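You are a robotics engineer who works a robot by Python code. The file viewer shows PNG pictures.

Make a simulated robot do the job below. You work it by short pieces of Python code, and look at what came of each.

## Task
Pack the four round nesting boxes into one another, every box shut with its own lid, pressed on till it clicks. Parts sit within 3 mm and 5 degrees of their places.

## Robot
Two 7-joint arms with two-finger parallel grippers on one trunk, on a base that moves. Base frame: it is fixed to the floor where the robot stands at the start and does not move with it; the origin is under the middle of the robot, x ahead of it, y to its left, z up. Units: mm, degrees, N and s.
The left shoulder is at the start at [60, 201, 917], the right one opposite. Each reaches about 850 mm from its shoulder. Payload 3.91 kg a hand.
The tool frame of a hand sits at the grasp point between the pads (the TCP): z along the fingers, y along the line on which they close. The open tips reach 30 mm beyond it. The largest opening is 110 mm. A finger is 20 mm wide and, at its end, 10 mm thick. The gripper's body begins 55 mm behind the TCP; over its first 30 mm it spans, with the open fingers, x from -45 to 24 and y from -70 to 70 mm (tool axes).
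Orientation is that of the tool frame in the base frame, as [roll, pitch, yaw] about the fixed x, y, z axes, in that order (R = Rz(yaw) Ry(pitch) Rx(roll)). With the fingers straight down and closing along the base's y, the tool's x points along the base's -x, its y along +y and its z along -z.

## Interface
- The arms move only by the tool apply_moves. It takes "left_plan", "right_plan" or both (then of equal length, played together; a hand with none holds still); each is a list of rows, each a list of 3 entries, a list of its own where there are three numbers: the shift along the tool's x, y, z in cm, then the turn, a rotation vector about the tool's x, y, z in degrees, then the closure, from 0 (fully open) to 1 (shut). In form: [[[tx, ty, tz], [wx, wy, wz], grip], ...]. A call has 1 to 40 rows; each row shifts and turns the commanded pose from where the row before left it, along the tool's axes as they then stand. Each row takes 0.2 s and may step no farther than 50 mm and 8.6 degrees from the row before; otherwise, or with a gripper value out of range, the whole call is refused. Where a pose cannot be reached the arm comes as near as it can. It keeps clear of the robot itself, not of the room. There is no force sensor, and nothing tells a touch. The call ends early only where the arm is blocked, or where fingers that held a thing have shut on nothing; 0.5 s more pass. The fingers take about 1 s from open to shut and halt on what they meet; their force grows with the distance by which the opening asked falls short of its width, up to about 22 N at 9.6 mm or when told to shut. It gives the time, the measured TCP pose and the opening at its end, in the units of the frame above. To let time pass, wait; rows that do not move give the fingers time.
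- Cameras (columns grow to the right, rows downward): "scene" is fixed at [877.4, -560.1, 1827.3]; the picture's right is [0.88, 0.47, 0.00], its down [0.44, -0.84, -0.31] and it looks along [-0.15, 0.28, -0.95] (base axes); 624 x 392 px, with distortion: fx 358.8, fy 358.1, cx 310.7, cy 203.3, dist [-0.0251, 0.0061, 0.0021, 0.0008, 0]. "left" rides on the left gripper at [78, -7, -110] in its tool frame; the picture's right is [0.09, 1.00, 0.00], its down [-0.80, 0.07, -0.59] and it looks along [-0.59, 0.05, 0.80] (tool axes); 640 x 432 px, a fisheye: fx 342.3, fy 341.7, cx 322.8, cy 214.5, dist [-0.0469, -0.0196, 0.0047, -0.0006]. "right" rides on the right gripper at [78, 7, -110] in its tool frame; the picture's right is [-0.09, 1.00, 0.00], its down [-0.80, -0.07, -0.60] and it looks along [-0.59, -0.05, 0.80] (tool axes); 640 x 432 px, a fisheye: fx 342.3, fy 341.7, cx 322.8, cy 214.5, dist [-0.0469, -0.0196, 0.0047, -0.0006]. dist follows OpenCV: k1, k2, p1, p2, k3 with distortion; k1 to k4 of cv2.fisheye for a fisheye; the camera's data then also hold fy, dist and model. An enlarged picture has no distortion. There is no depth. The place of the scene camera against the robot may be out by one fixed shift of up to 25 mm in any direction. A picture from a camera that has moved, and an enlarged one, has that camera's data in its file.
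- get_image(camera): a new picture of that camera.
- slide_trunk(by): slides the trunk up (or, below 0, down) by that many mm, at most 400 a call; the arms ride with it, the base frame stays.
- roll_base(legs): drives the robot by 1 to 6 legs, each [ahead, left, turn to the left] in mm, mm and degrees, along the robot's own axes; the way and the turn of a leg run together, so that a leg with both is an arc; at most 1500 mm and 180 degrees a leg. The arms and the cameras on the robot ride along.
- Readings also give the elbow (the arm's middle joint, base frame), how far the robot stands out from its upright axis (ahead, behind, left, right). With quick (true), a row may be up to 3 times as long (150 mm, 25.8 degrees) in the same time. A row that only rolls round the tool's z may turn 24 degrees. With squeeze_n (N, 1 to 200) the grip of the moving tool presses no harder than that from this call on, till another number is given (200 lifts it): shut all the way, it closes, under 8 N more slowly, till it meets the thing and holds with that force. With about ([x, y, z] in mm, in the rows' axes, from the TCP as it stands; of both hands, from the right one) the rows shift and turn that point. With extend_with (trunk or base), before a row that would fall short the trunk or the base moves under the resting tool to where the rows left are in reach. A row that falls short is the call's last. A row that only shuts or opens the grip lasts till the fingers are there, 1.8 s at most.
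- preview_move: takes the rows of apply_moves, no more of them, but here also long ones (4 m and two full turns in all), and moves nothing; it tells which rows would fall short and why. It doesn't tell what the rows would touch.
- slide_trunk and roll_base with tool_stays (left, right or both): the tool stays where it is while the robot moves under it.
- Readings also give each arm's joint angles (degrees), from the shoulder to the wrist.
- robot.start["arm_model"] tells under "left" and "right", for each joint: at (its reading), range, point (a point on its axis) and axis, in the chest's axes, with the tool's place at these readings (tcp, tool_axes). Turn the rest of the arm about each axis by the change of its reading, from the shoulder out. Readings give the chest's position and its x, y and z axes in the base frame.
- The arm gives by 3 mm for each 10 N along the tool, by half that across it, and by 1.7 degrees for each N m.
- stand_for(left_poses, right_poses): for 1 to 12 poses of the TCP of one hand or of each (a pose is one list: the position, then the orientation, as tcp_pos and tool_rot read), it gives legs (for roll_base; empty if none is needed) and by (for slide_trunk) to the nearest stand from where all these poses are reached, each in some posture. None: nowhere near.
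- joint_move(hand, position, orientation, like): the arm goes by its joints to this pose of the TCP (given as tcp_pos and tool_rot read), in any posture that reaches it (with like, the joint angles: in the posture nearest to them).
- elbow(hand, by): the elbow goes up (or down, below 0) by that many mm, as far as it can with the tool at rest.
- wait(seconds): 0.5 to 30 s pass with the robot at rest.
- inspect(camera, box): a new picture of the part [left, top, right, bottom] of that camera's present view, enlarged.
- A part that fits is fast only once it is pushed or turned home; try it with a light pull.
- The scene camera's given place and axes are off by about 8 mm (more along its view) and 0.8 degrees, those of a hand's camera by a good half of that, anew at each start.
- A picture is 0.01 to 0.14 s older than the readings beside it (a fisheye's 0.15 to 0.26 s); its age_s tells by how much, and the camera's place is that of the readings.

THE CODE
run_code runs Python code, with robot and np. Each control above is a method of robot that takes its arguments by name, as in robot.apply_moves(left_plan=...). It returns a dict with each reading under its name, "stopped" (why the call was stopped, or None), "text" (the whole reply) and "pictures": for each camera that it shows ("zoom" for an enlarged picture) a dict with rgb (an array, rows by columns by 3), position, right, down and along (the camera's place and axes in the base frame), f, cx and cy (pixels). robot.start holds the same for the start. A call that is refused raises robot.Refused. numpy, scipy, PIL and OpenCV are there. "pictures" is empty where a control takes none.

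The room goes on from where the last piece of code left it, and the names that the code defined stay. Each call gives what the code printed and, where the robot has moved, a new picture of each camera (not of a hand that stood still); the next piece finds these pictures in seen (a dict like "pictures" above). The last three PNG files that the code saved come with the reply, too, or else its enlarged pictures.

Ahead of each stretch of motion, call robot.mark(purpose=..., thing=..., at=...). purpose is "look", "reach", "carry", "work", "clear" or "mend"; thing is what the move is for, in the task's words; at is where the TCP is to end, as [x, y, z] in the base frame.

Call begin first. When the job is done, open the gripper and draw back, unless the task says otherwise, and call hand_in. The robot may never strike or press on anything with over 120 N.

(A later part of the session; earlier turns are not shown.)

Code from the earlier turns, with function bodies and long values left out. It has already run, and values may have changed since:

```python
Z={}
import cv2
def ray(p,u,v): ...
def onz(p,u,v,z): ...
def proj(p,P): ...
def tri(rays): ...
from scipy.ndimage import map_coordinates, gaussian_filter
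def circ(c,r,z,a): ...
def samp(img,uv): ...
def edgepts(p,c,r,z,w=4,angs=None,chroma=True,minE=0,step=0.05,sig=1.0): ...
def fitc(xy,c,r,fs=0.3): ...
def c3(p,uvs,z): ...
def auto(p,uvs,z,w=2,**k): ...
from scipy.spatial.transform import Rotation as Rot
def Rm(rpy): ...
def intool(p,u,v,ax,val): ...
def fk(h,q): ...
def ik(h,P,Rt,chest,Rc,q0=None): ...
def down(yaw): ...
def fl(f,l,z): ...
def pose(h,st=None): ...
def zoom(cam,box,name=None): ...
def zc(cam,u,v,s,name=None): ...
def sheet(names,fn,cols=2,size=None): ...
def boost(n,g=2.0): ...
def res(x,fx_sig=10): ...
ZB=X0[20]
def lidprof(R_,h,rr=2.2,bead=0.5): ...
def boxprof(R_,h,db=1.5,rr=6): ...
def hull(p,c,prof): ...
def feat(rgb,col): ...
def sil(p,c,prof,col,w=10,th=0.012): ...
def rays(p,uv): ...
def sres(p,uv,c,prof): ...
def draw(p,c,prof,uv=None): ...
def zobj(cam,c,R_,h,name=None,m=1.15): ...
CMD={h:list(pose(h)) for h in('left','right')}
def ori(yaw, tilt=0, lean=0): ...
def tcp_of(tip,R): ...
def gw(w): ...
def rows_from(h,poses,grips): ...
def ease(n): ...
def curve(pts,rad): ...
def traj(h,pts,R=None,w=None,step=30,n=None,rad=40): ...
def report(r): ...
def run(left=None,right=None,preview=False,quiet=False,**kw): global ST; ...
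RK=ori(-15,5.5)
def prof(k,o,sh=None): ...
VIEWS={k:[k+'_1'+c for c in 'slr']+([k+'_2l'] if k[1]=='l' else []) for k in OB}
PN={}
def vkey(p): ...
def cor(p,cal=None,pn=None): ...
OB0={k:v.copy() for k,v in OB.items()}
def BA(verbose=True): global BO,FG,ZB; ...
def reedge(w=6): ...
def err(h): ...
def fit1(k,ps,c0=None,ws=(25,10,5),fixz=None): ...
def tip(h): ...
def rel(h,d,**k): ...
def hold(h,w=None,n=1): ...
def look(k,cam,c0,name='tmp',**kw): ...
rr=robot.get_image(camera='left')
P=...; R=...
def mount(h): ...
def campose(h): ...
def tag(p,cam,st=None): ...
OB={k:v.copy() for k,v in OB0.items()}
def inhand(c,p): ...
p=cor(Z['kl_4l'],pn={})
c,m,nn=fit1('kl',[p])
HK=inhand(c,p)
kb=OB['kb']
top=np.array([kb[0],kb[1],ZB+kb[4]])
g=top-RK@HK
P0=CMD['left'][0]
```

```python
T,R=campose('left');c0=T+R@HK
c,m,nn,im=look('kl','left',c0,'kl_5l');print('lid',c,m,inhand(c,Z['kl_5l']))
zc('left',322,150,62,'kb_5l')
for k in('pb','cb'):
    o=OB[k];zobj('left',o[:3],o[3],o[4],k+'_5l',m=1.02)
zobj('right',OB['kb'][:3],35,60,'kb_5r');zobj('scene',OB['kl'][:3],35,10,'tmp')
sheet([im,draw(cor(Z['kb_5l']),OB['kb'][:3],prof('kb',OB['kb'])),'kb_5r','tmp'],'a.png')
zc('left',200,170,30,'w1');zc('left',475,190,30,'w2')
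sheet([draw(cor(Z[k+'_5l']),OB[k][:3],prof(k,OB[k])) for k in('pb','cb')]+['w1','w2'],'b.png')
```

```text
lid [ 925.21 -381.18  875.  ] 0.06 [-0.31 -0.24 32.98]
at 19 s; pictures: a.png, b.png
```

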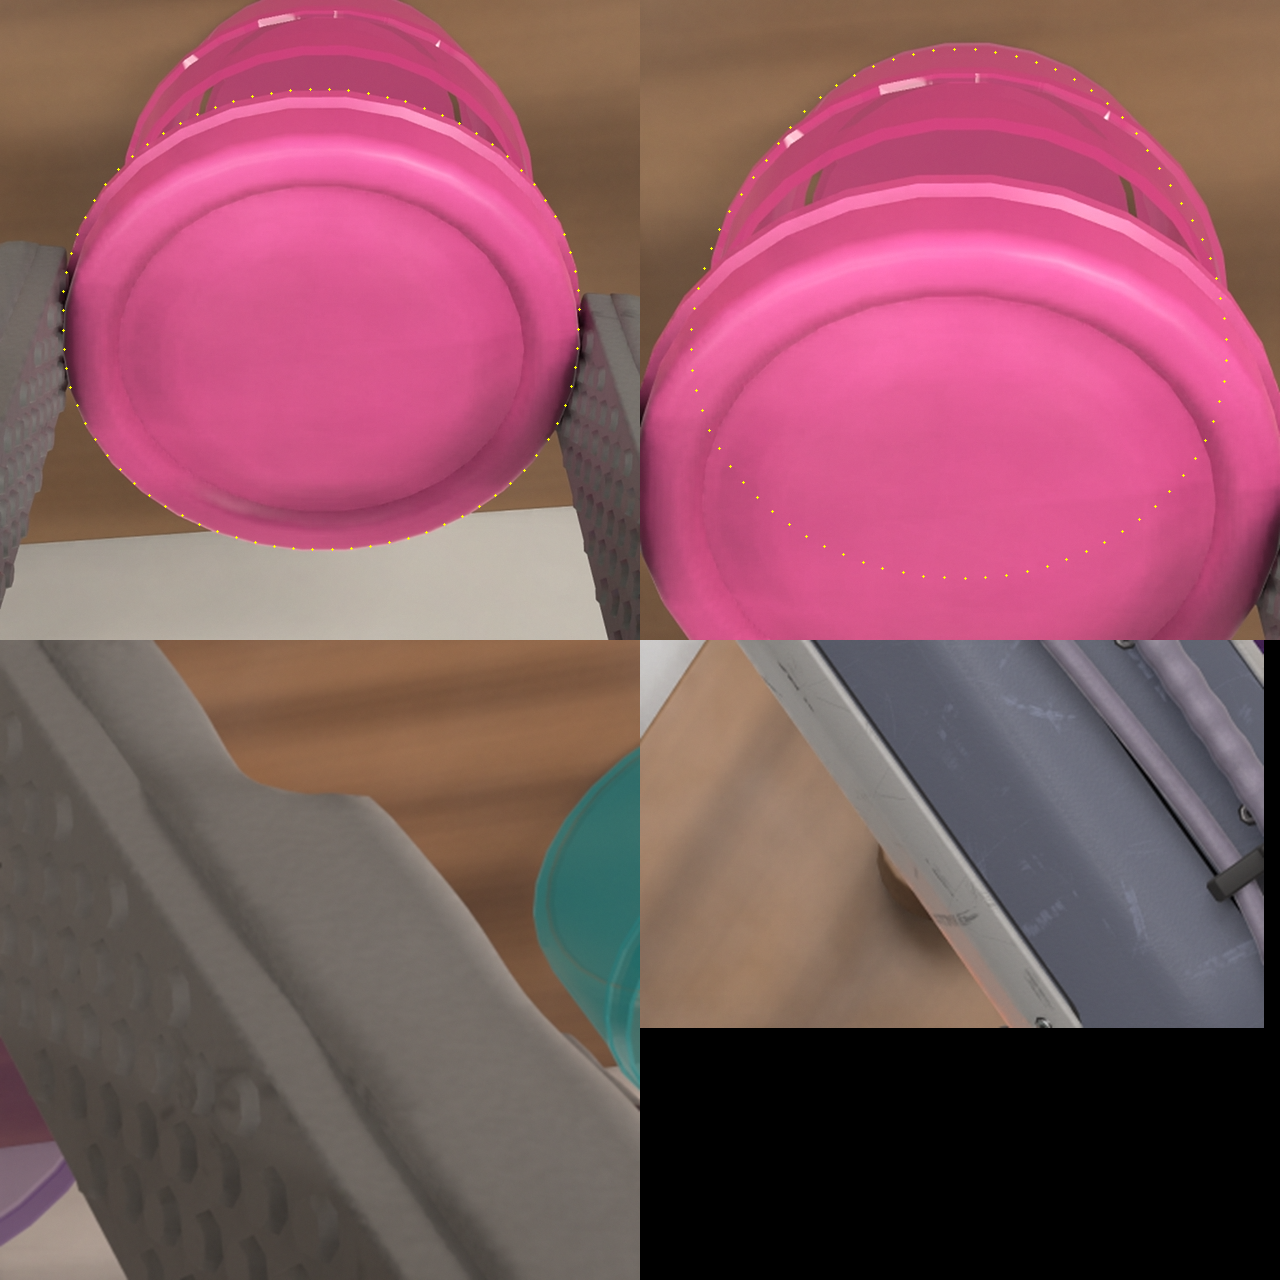

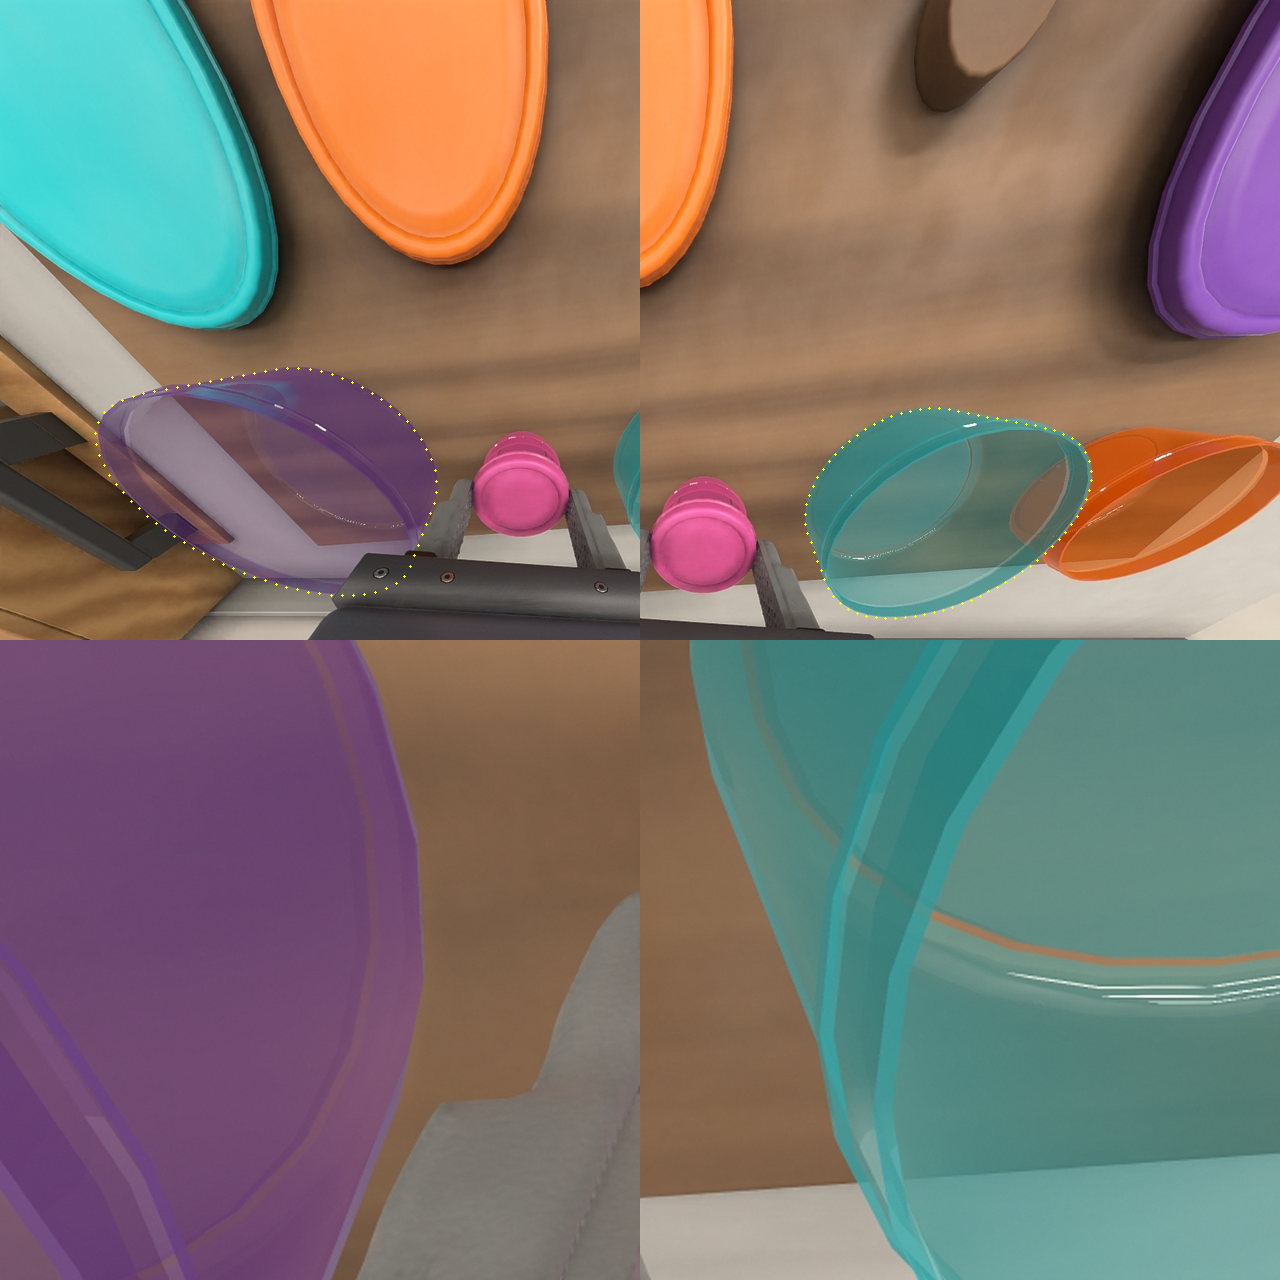

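```python
def unwrap(p,c,z,r0,r1,a0=0,a1=360,ppm=16,W=1200,stretch=True):
    rs=np.arange(r0,r1,1/ppm);a=np.radians(np.linspace(a0,a1,W));A,Rr=np.meshgrid(a,rs)
    uv=proj(p,np.stack([c[0]+Rr*np.cos(A),c[1]+Rr*np.sin(A),np.full_like(A,z)],-1).reshape(-1,3))
    im=samp(p['rgb'].astype(float),uv).reshape(len(rs),W,3)
    if stretch:
        lo,hi=np.percentile(im,[1,99],axis=(0,1));im=(im-lo)/(hi-lo)*255
    im=np.ascontiguousarray(np.clip(im,0,255).astype(np.uint8))
    for r_ in range(int(np.ceil(r0)),int(r1)+1):
        y=int(round((r_-r0)*ppm))
        if y<len(rs): im[y,::40]=255;im[y,1::40]=255;cv2.putText(im,str(r_),(2,y+4),0,0.35,(255,255,255))
    return im
zc('left',535,160,70,'cb_5l2')
u1=unwrap(cor(Z['kb_5l']),OB['kb'],ZB+31.2,24,37,95,235)
u2=unwrap(cor(Z['cb_5l2']),OB['cb'],ZB+64.1,55,68)
u3=unwrap(cor(Z['pb_1s']),OB['pb'],ZB+80.1,70,83)
u4=unwrap(cor(Z['ob_1s']),OB['ob'],ZB+47.8,38,51)
u5=unwrap(cor(Z['kb_1s']),OB['kb'],ZB+31.2,22,35)
sheet([u1,u2,u3,u4,u5],'a.png',1);sheet(['cb_5l2'],'b.png',1)
```

```text
at 19 s; pictures: a.png, b.png
```

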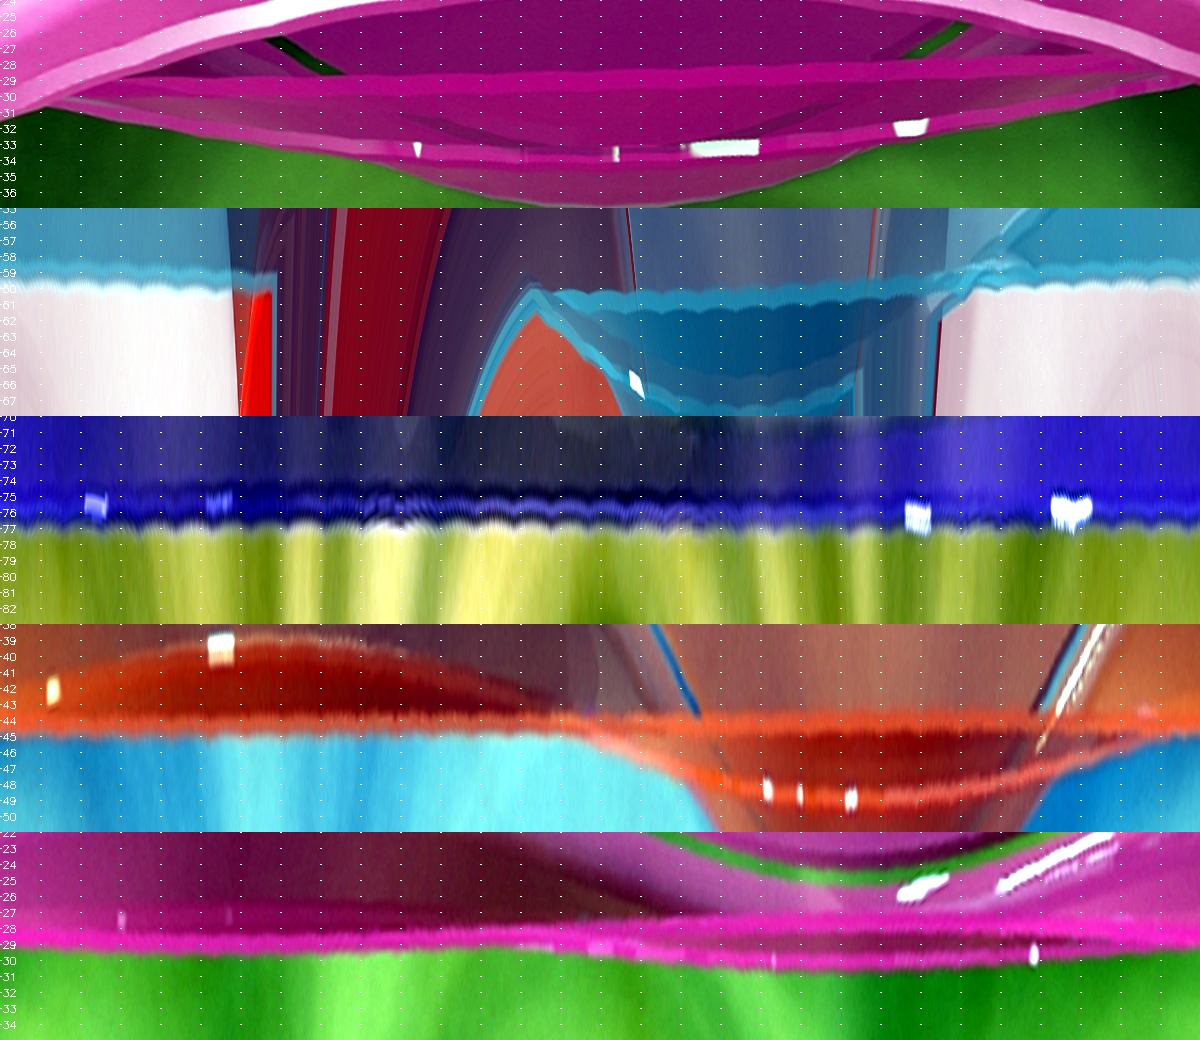

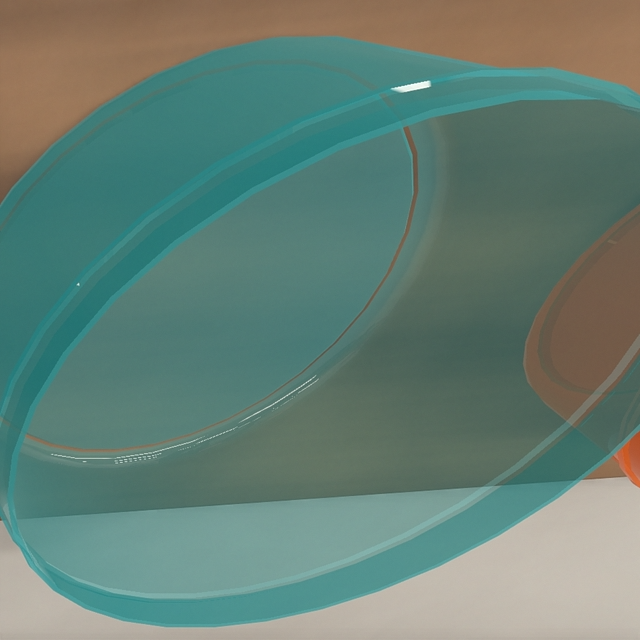

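```python
from scipy.optimize import minimize
RIM={'kb':28.8,'ob':44.8,'cb':60.6,'pb':76.5}
def rimfit(k,p,c0,a0=0,a1=360,freez=False,rng=2.5,sig=1.2,wall=1.25):
    img=gaussian_filter(p['rgb'].astype(float),(sig,sig,0));a=np.radians(np.arange(a0,a1,2.));Hh,W=img.shape[:2]
    def sc(q):
        z=q[2] if freez else c0[2];t=0
        for r_ in(RIM[k],RIM[k]-wall):
            u0,u1=proj(p,circ(q,r_-.25,z,a)),proj(p,circ(q,r_+.25,z,a));ok=(u0.min(1)>1)&(u0[:,0]<W-2)&(u0[:,1]<Hh-2)
            t+=(np.sqrt(np.linalg.norm(samp(img,u0)-samp(img,u1),axis=1)+1)*ok+~ok*1.5).mean()
        return -t
    gs=np.arange(-rng,rng+.1,0.5);best=min(([c0[0]+dx,c0[1]+dy,c0[2]] for dx in gs for dy in gs),key=sc);n=3 if freez else 2;b=np.array(best[:n])
    s=minimize(sc,b,method='Nelder-Mead',options=dict(initial_simplex=np.vstack([b,b+0.4*np.eye(n)]),xatol=.02,fatol=1e-4))
    return np.r_[s.x[:2],s.x[2] if freez else c0[2]],round(-s.fun,2)
def rimc(k): return np.r_[OB[k][:2],OB[k][2]+OB[k][4]]
b,sc=rimfit('kb',cor(Z['kb_5l'],pn={}),rimc('kb'),112,220);print(b,sc,b-c)
print(rimfit('cb',cor(Z['cb_5l2'],pn={}),rimc('cb'),-190,70,freez=True)[0]-rimc('cb'))
d=b-c
r=run(left=traj('left',[CMD['left'][0]+[d[0],d[1],-8],CMD['left'][0]+[d[0],d[1],-23]],n=7,rad=4))
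def state(kl,kb,HK,h='left',nm='s'):
    T,R=campose(h);c,m,nn,im=look(kl,h,T+R@HK,nm+'1',ws=(20,8,4));print('lid',c,m,'in hand',inhand(c,Z[nm+'1']),'cam tcp-cmd',T-CMD[h][0])
    z=zobj(h,OB[kb][:3],OB[kb][3]+4,OB[kb][4]+5,nm+'2');p=cor(z,pn={})
    sheet([im,draw(p,OB[kb][:3],prof(kb,OB[kb]))],'a.png');return c
c=state('kl','kb',HK)
```

```text
[ 924.35 -380.37  855.93] 10.54 [ -0.87   0.81 -19.06]
[-0.84  0.13 -0.09]
left tip [ 922.9 -380.8  854.9] meas-cmd [-1.1 -0.5  1.4] [-0.1  0.  -0.1] w 63.8 q [-13.6, 80.7, -5.1, 28.9, -16.1, 69.7, 11.0]
right tip [ 524.4 -658.7 1295. ] meas-cmd [0.  0.1 0. ] [0. 0. 0.] w 109.9 q [5.0, -0.3, 19.8, 71.2, -20.9, 113.0, 7.3]
t 21.0 chest [226.8, -328.7, 1091.4] stopped: None
lid [ 925.67 -381.75  853.01] 0.08 in hand [-0.28 -0.24 32.96] cam tcp-cmd [ 1.22 -1.05  2.43]
at 21 s; pictures: scene, left, a.png
```

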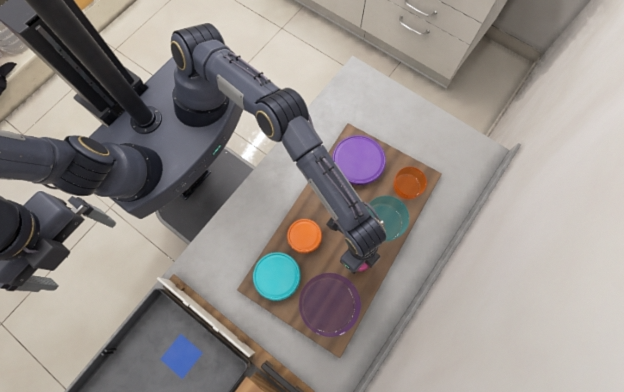

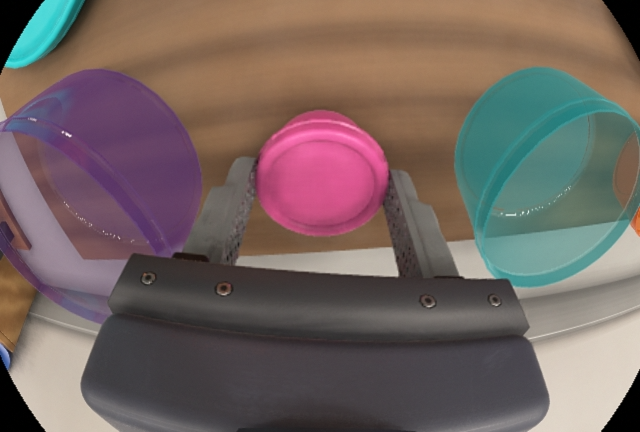

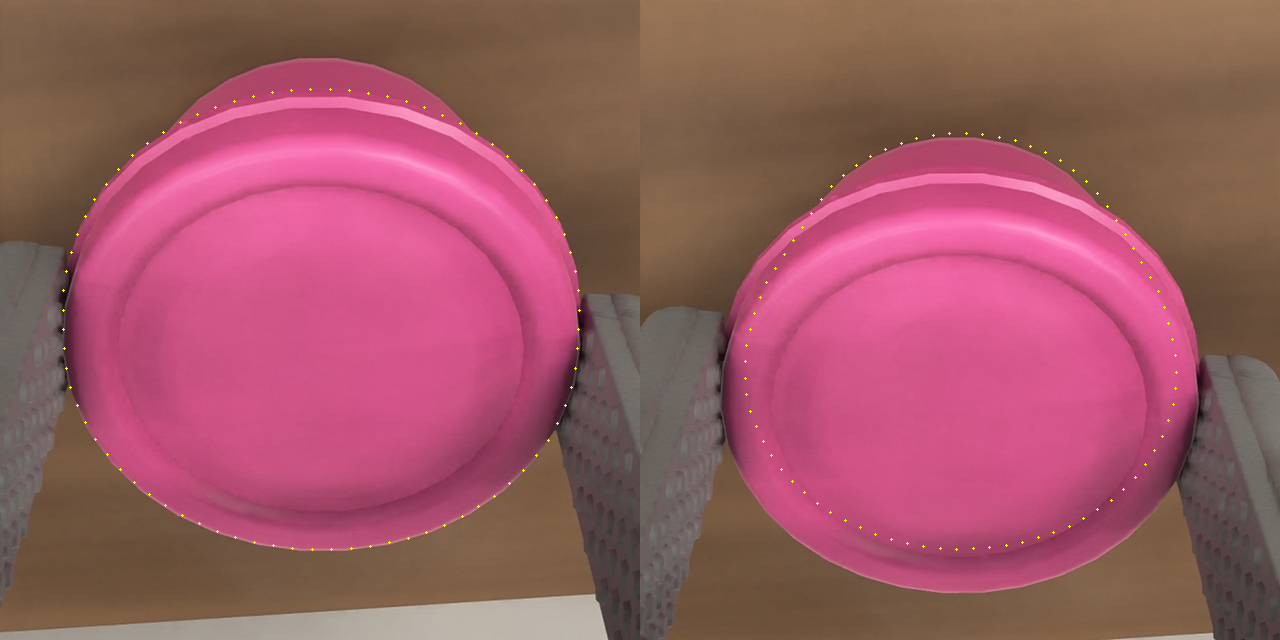

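```python
def land(h='left'):
    full=cor(tag(robot.get_image(camera=h)['pictures'][h],h),pn={});uv=proj(full,[rimc('cb')])[0]
    z=zc(h,uv[0]-12,uv[1],72);return rimfit('cb',cor(z,pn={}),rimc('cb'),-190,70,freez=True)[0]-rimc('cb')
e=land();print('landmark',e,'lid',c-e)
robot.mark(purpose='work',thing='lid of the smallest (pink) box',at=(CMD['left'][0]+[0,0,-4]).round().tolist())
r=run(left=rel('left',[0,0,-10],n=5))
c=state('kl','kb',HK);e=land();print('landmark',e,'lid',c-e)
```

```text
landmark [ 0.62 -0.07  0.51] lid [ 925.06 -381.68  852.5 ]
left tip [ 923.1 -381.1  852.6] meas-cmd [-1.  -0.8  9.1] [-0.1 -0.2 -0.1] w 63.8 q [-13.5, 81.4, -5.1, 28.2, -16.1, 69.6, 10.9]
right tip [ 523.9 -658.7 1294.9] meas-cmd [-0.5  0.1 -0.1] [0. 0. 0.] w 109.9 q [5.0, -0.2, 19.8, 71.2, -21.0, 112.9, 7.3]
t 22.2 chest [227.2, -327.6, 1091.2] stopped: None
lid [ 925.11 -381.11  850.74] 0.07 in hand [-0.3  -0.23 32.93] cam tcp-cmd [ 0.56 -0.44 10.12]
landmark [1.75 1.7  0.65] lid [ 923.36 -382.81  850.09]
at 22 s; pictures: scene, left, a.png
```

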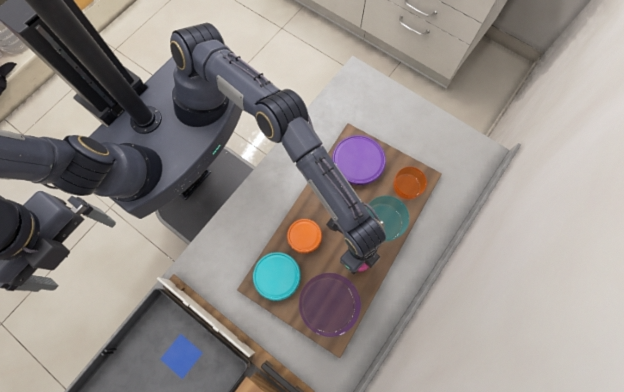

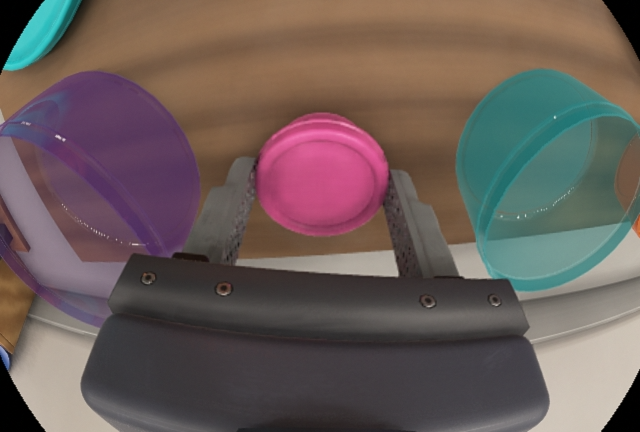

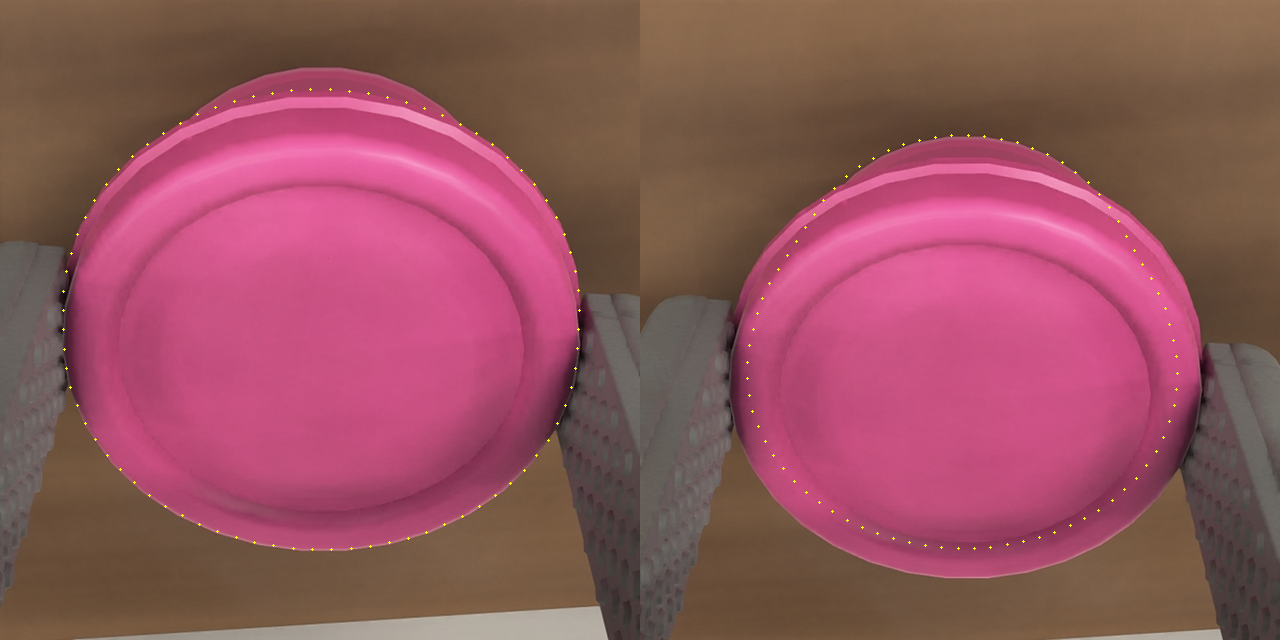

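```python
Z['k_pressed']=Z['s1']
r=run(left=rel('left',[0,0,16],n=4))
c=state('kl','kb',HK);e=land();print('landmark',e,'lid',c-e)
sheet(['k_pressed','s1'],'b.png')
```

```text
left tip [ 924.8 -380.4  860. ] meas-cmd [ 0.8 -0.2  0.5] [ 0.1 -0.1 -0.2] w 63.8 q [-13.7, 80.5, -5.1, 28.4, -16.0, 70.5, 10.8]
right tip [ 524.5 -658.7 1295.2] meas-cmd [0.1 0.1 0.2] [0. 0. 0.] w 109.9 q [5.0, -0.3, 19.8, 71.2, -20.9, 113.0, 7.3]
t 23.3 chest [227.6, -328.3, 1090.6] stopped: None
lid [ 925.33 -381.17  858.74] 0.08 in hand [-0.29 -0.24 32.96] cam tcp-cmd [ 0.85 -0.48  2.16]
landmark [1.03 0.37 1.01] lid [ 924.3  -381.54  857.73]
at 23 s; pictures: scene, left, a.png, b.png
```

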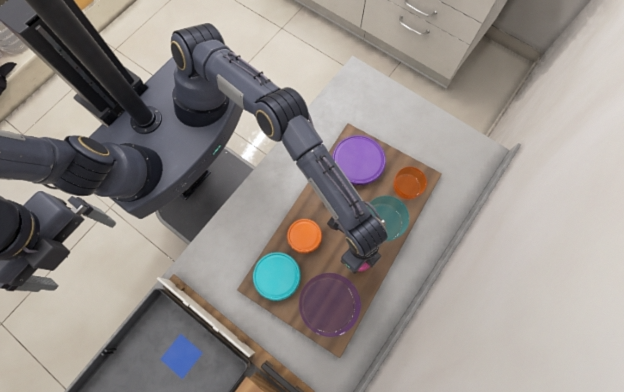

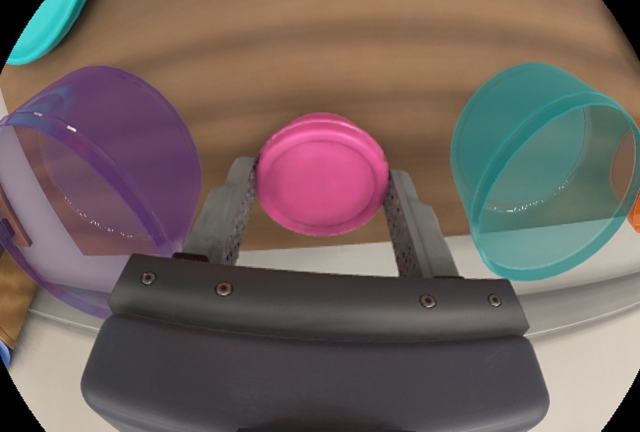

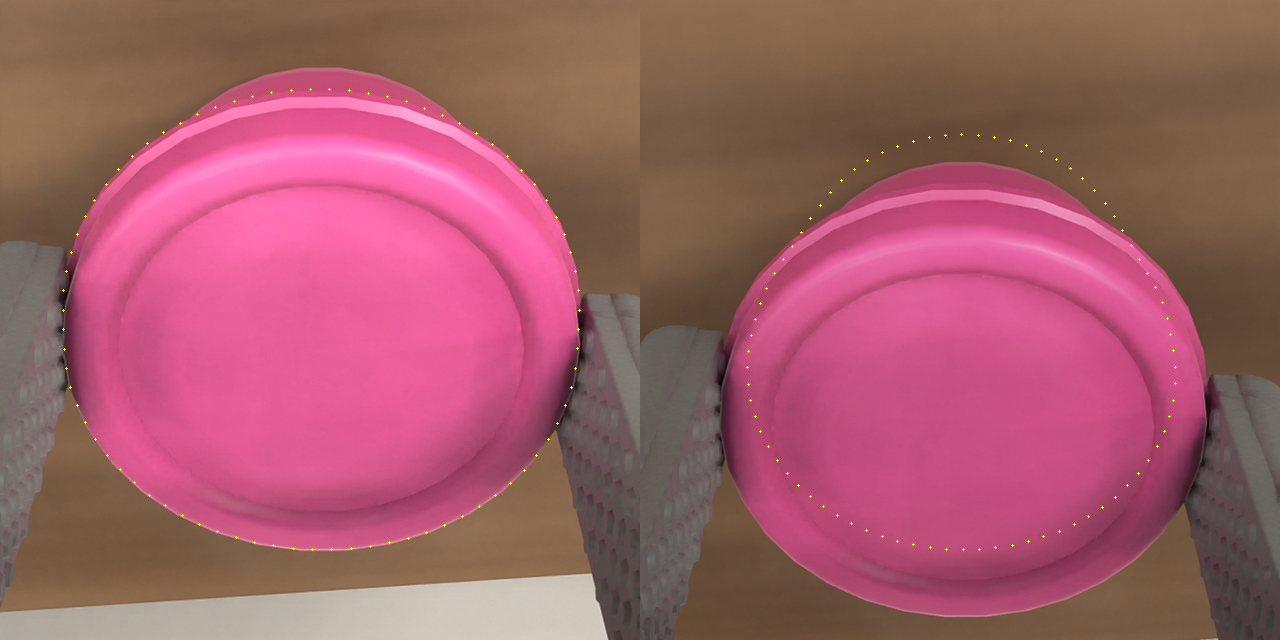

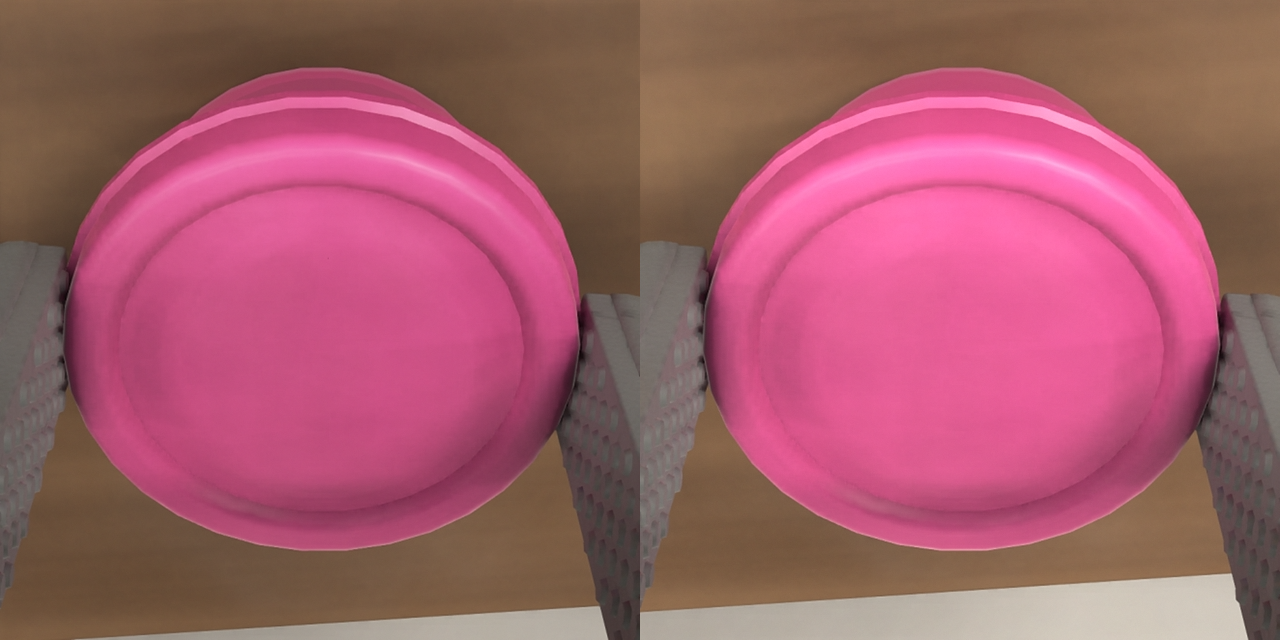

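```python
HK=np.array([-0.29,-0.24,32.96]);RK2=ori(-3,5.5)
g=rimc('ob')-RK2@HK
robot.mark(purpose='carry',thing='smallest (pink) box, shut',at=(g+[0,0,-21]).round().tolist())
P0=CMD['left'][0];zt=g[2]+58
r=run(left=traj('left',[[P0[0],P0[1],zt],[g[0],g[1],zt],g+[0,0,4]],RK2,step=20,rad=30))
def align(kl,kb,HK,h='left',nm='s',a=(0,360),freez=True):
    T,R=campose(h);c,m,nn,im=look(kl,h,T+R@HK,nm+'1',ws=(12,6,4));print('lid',c,m,'in hand',inhand(c,Z[nm+'1']),'cam tcp-cmd',T-CMD[h][0])
    z=zobj(h,rimc(kb),RIM[kb],0,nm+'2',m=1.05);p=cor(z,pn={});b,sc=rimfit(kb,p,rimc(kb),*a,freez=freez)
    print('rim',b,sc,'rim-lid',b-c,'in tool',R.T@np.r_[(b-c)[:2],0])
    im2=p['rgb'].copy()
    for u in proj(p,circ(b,RIM[kb]-.6,b[2],np.radians(np.arange(0,360,6.)))): cv2.circle(im2,(int(round(u[0])),int(round(u[1]))),1,(255,255,0),-1)
    sheet([im,im2],'a.png');return c,b
c,b=align('kl','ob',HK)
```

```text
left tip [ 955.  -112.4  880.8] meas-cmd [-0.1  1.4  1.4] [-0.2  0.1 -0. ] w 63.8 q [7.7, 66.3, -6.9, 37.1, -13.7, 68.0, -1.0]
right tip [ 525.3 -658.  1295.6] meas-cmd [0.9 0.8 0.6] [0. 0. 0.] w 109.9 q [5.0, -0.3, 19.8, 71.2, -20.9, 113.0, 7.3]
t 28.2 chest [226.5, -328.0, 1091.8] stopped: None
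lid [ 956.18 -113.54  879.15] 0.07 in hand [-0.4  -0.24 33.21] cam tcp-cmd [0.37 0.45 2.9 ]
rim [ 954.94 -113.97  874.6 ] 8.71 rim-lid [-1.24 -0.43 -4.55] in tool [ 1.21 -0.5  -0.11]
at 28 s; pictures: scene, left, a.png
```

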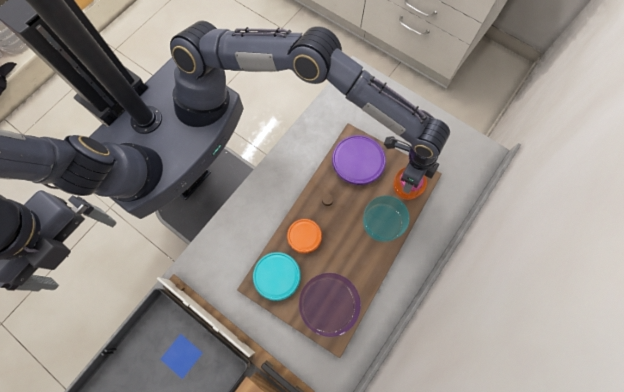

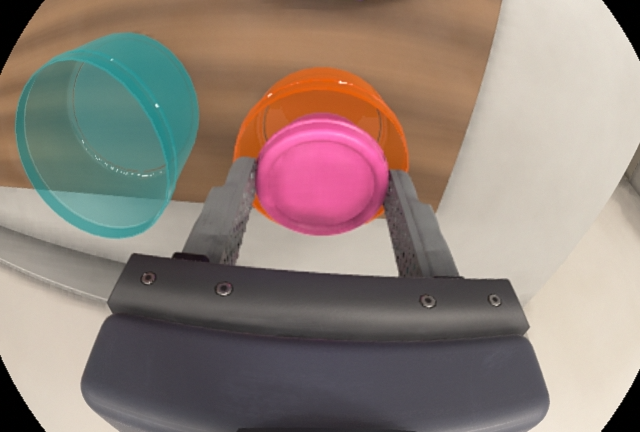

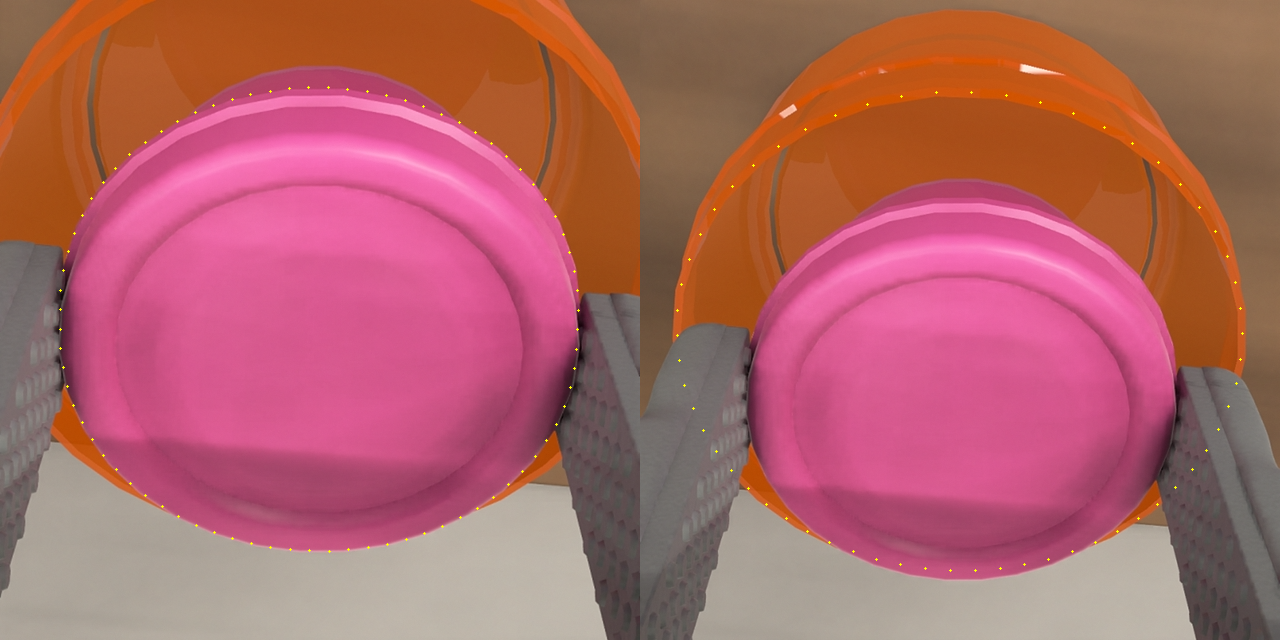

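```python
r=run(left=rel('left',[-1.1,-0.45,-5],n=3))
c,b=align('kl','ob',HK)
```

```text
left tip [ 953.9 -113.7  876.5] meas-cmd [-0.1  0.6  2.1] [-0.2  0.1 -0. ] w 63.8 q [7.7, 66.5, -7.0, 37.7, -13.8, 67.3, -0.8]
right tip [ 525.2 -658.1 1295.6] meas-cmd [0.8 0.7 0.6] [0. 0. 0.] w 109.9 q [5.0, -0.3, 19.8, 71.2, -20.9, 113.0, 7.3]
t 29.1 chest [226.5, -328.0, 1091.8] stopped: None
lid [ 954.34 -114.27  871.32] 0.08 in hand [-0.41 -0.22 33.36] cam tcp-cmd [-0.4   0.18  0.22]
rim [ 954.18 -113.73  870.33] 9.76 rim-lid [-0.16  0.54 -0.99] in tool [ 0.18  0.53 -0.02]
at 29 s; pictures: scene, left, a.png
```

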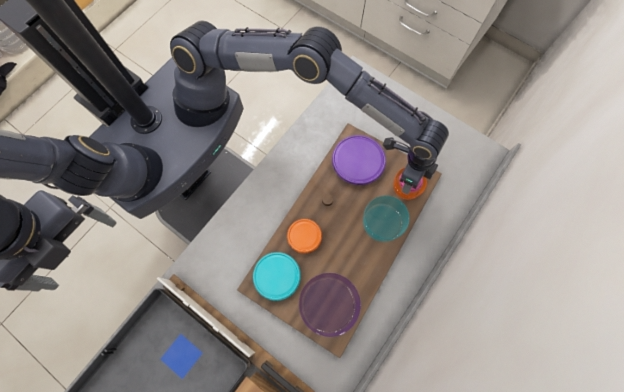

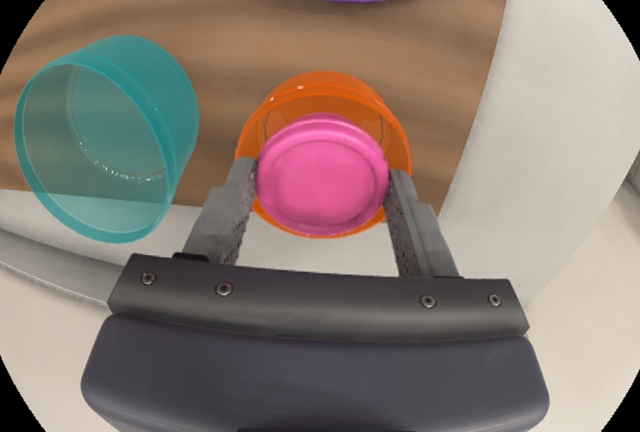

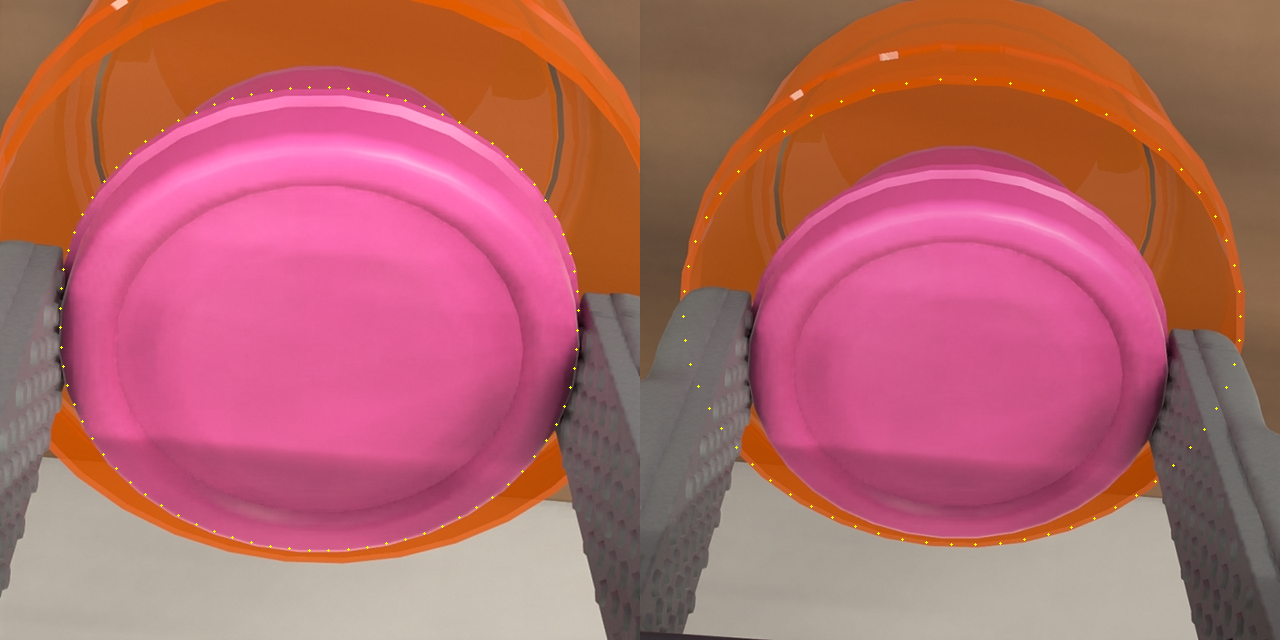

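```python
P0=CMD['left'][0]
r=run(left=traj('left',[P0+[0,0.4,-2],P0+[0,0.4,-10]],n=5,rad=1))
c,b=align('kl','ob',HK)
```

```text
left tip [ 954.1 -114.1  875. ] meas-cmd [ 0.  -0.3 10.6] [-0.  -0.1  0. ] w 63.8 q [7.8, 66.9, -7.0, 37.2, -13.7, 67.1, -0.9]
right tip [ 524.1 -657.6 1295.9] meas-cmd [-0.3  1.2  0.9] [0. 0. 0.] w 109.9 q [5.0, -0.1, 19.8, 71.2, -21.0, 112.9, 7.3]
t 30.2 chest [225.3, -327.6, 1091.8] stopped: None
lid [ 956.9  -114.18  872.76] 0.07 in hand [-0.33 -0.24 33.17] cam tcp-cmd [ 2.1  -0.17 11.46]
rim [ 956.59 -112.95  873.36] 10.38 rim-lid [-0.3   1.23  0.61] in tool [ 0.36  1.22 -0.04]
at 30 s; pictures: scene, a.png
```

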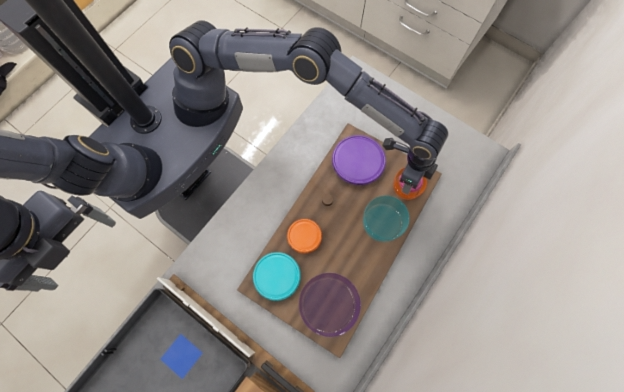

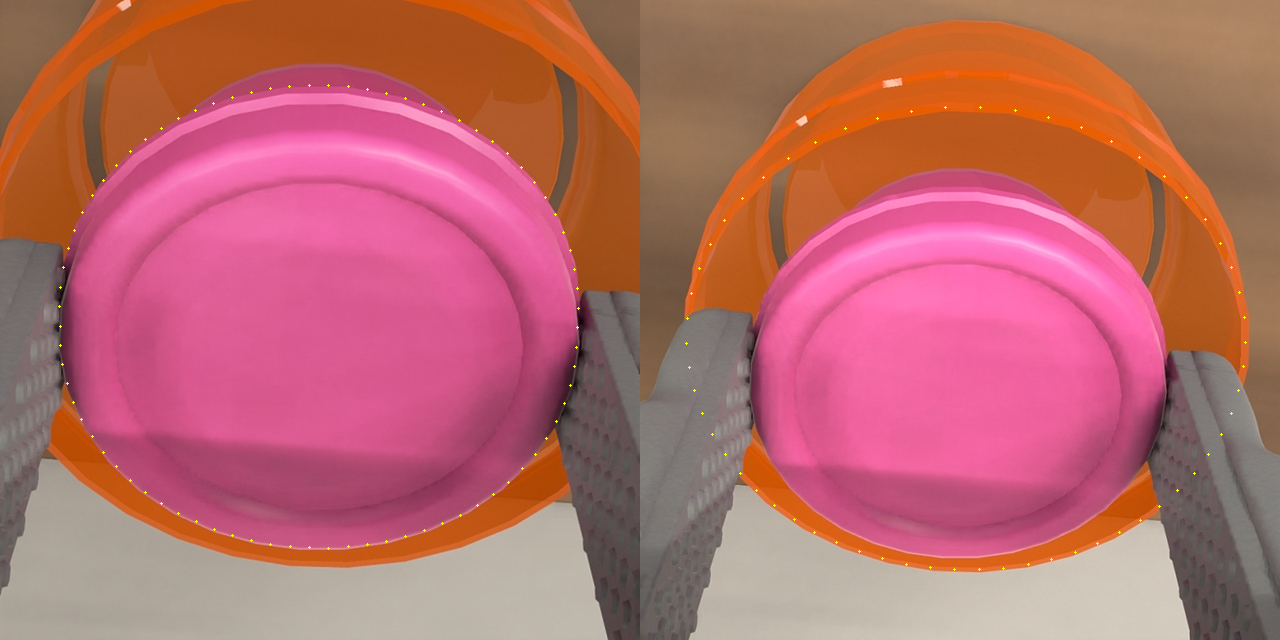

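```python
zobj('scene',rimc('ob'),48,0,'t1');zobj('right',rimc('ob'),48,0,'t2');zc('left',250,165,30,'t3');zc('left',397,178,30,'t4')
sheet(['t1','t2','t3','t4'],'a.png')
p=cor(Z['s2'],pn={});sheet([unwrap(p,b,b[2]-47.3,30,42,60,300)],'b.png',1)
T,R=Z['s2']['T'],Z['s2']['R'];print('rim centre in tool',R.T@(b-T))
```

```text
rim centre in tool [-0.03  0.97 32.53]
at 30 s; pictures: a.png, b.png
```

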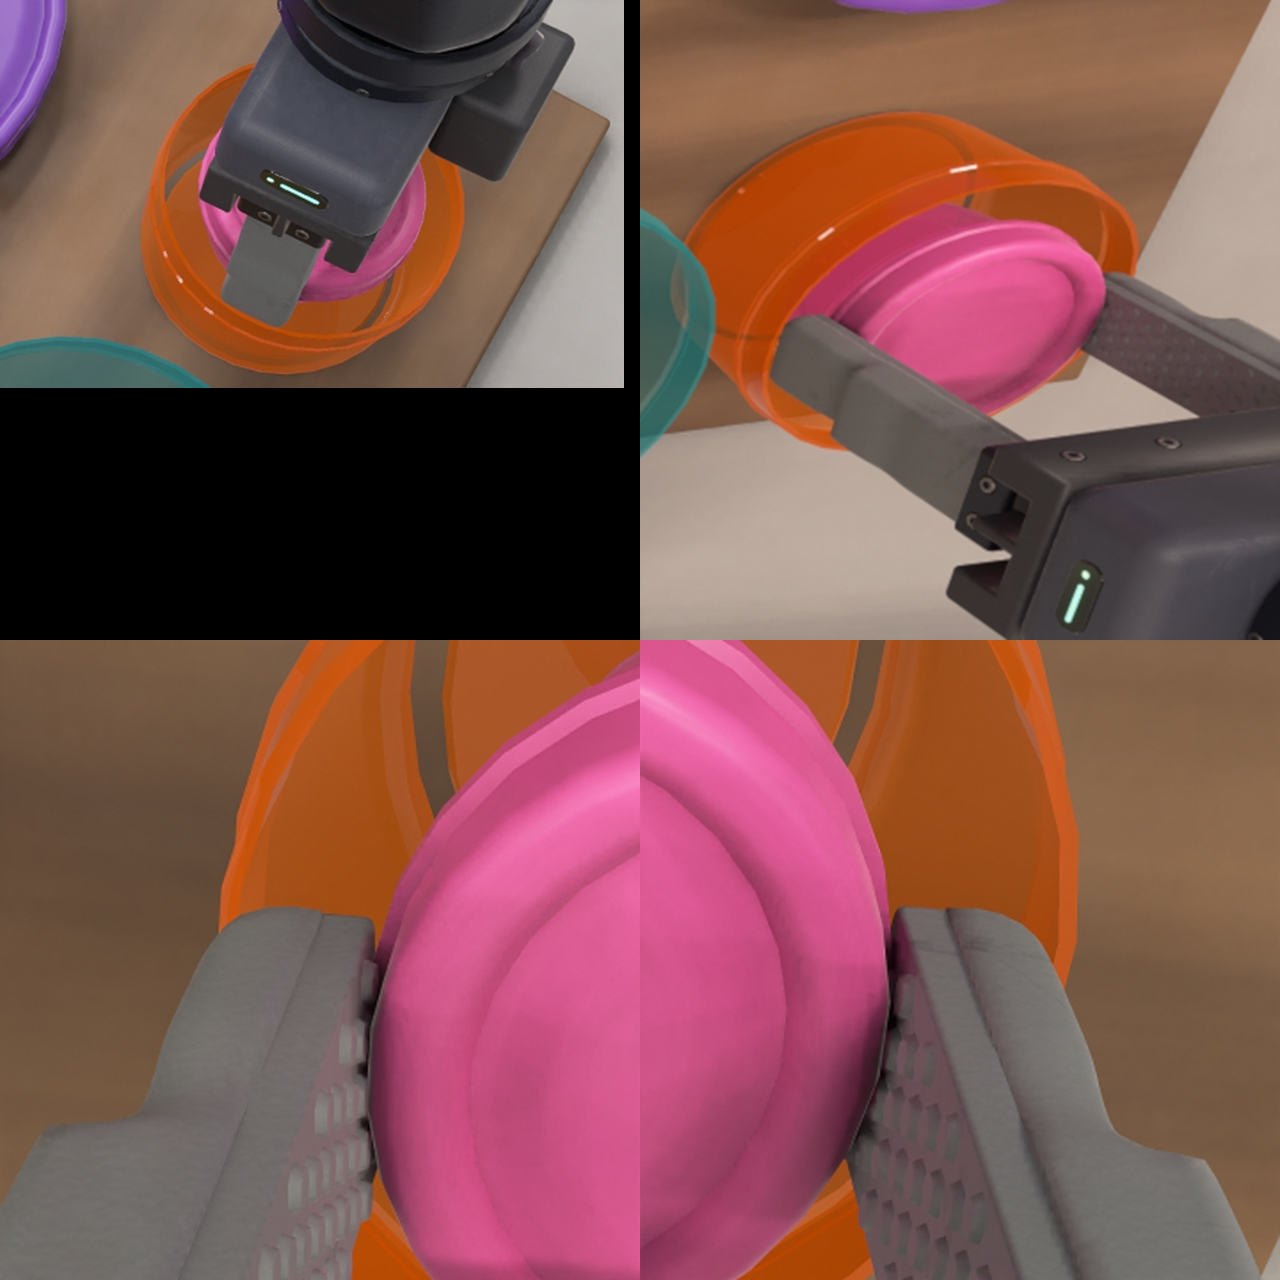

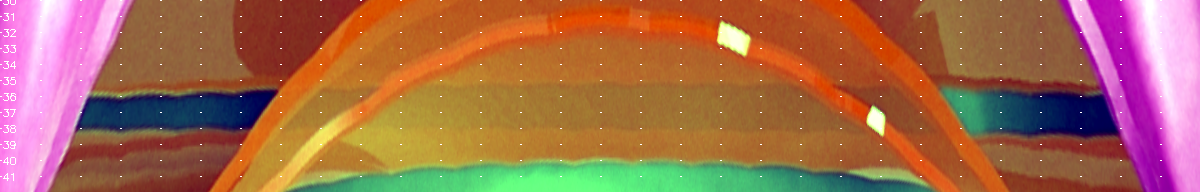

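```python
P0=CMD['left'][0]
robot.mark(purpose='mend',thing='smallest (pink) box, shut',at=(P0+[0,1,11]).round().tolist())
r=run(left=traj('left',[P0+[0,0,10],P0+[-0.2,0.8,10.5]],n=4,rad=1))
c,b=align('kl','ob',HK)
```

```text
left tip [ 953.3 -112.2  876.3] meas-cmd [-0.6  0.8  1.4] [-0.1  0.  -0. ] w 63.8 q [7.7, 66.1, -7.0, 38.5, -13.8, 66.7, -0.8]
right tip [ 525.4 -657.5 1295.1] meas-cmd [1.  1.3 0.1] [0. 0. 0.] w 109.9 q [4.9, -0.3, 19.8, 71.1, -20.9, 113.0, 7.3]
t 31.5 chest [227.2, -327.9, 1091.0] stopped: None
lid [ 955.55 -114.18  873.67] 0.05 in hand [-0.37 -0.23 33.29] cam tcp-cmd [ 1.   -1.04  2.  ]
rim [ 956.87 -112.45  872.25] 8.08 rim-lid [ 1.32  1.74 -1.42] in tool [-1.22  1.8   0.12]
at 31 s; pictures: scene, a.png
```

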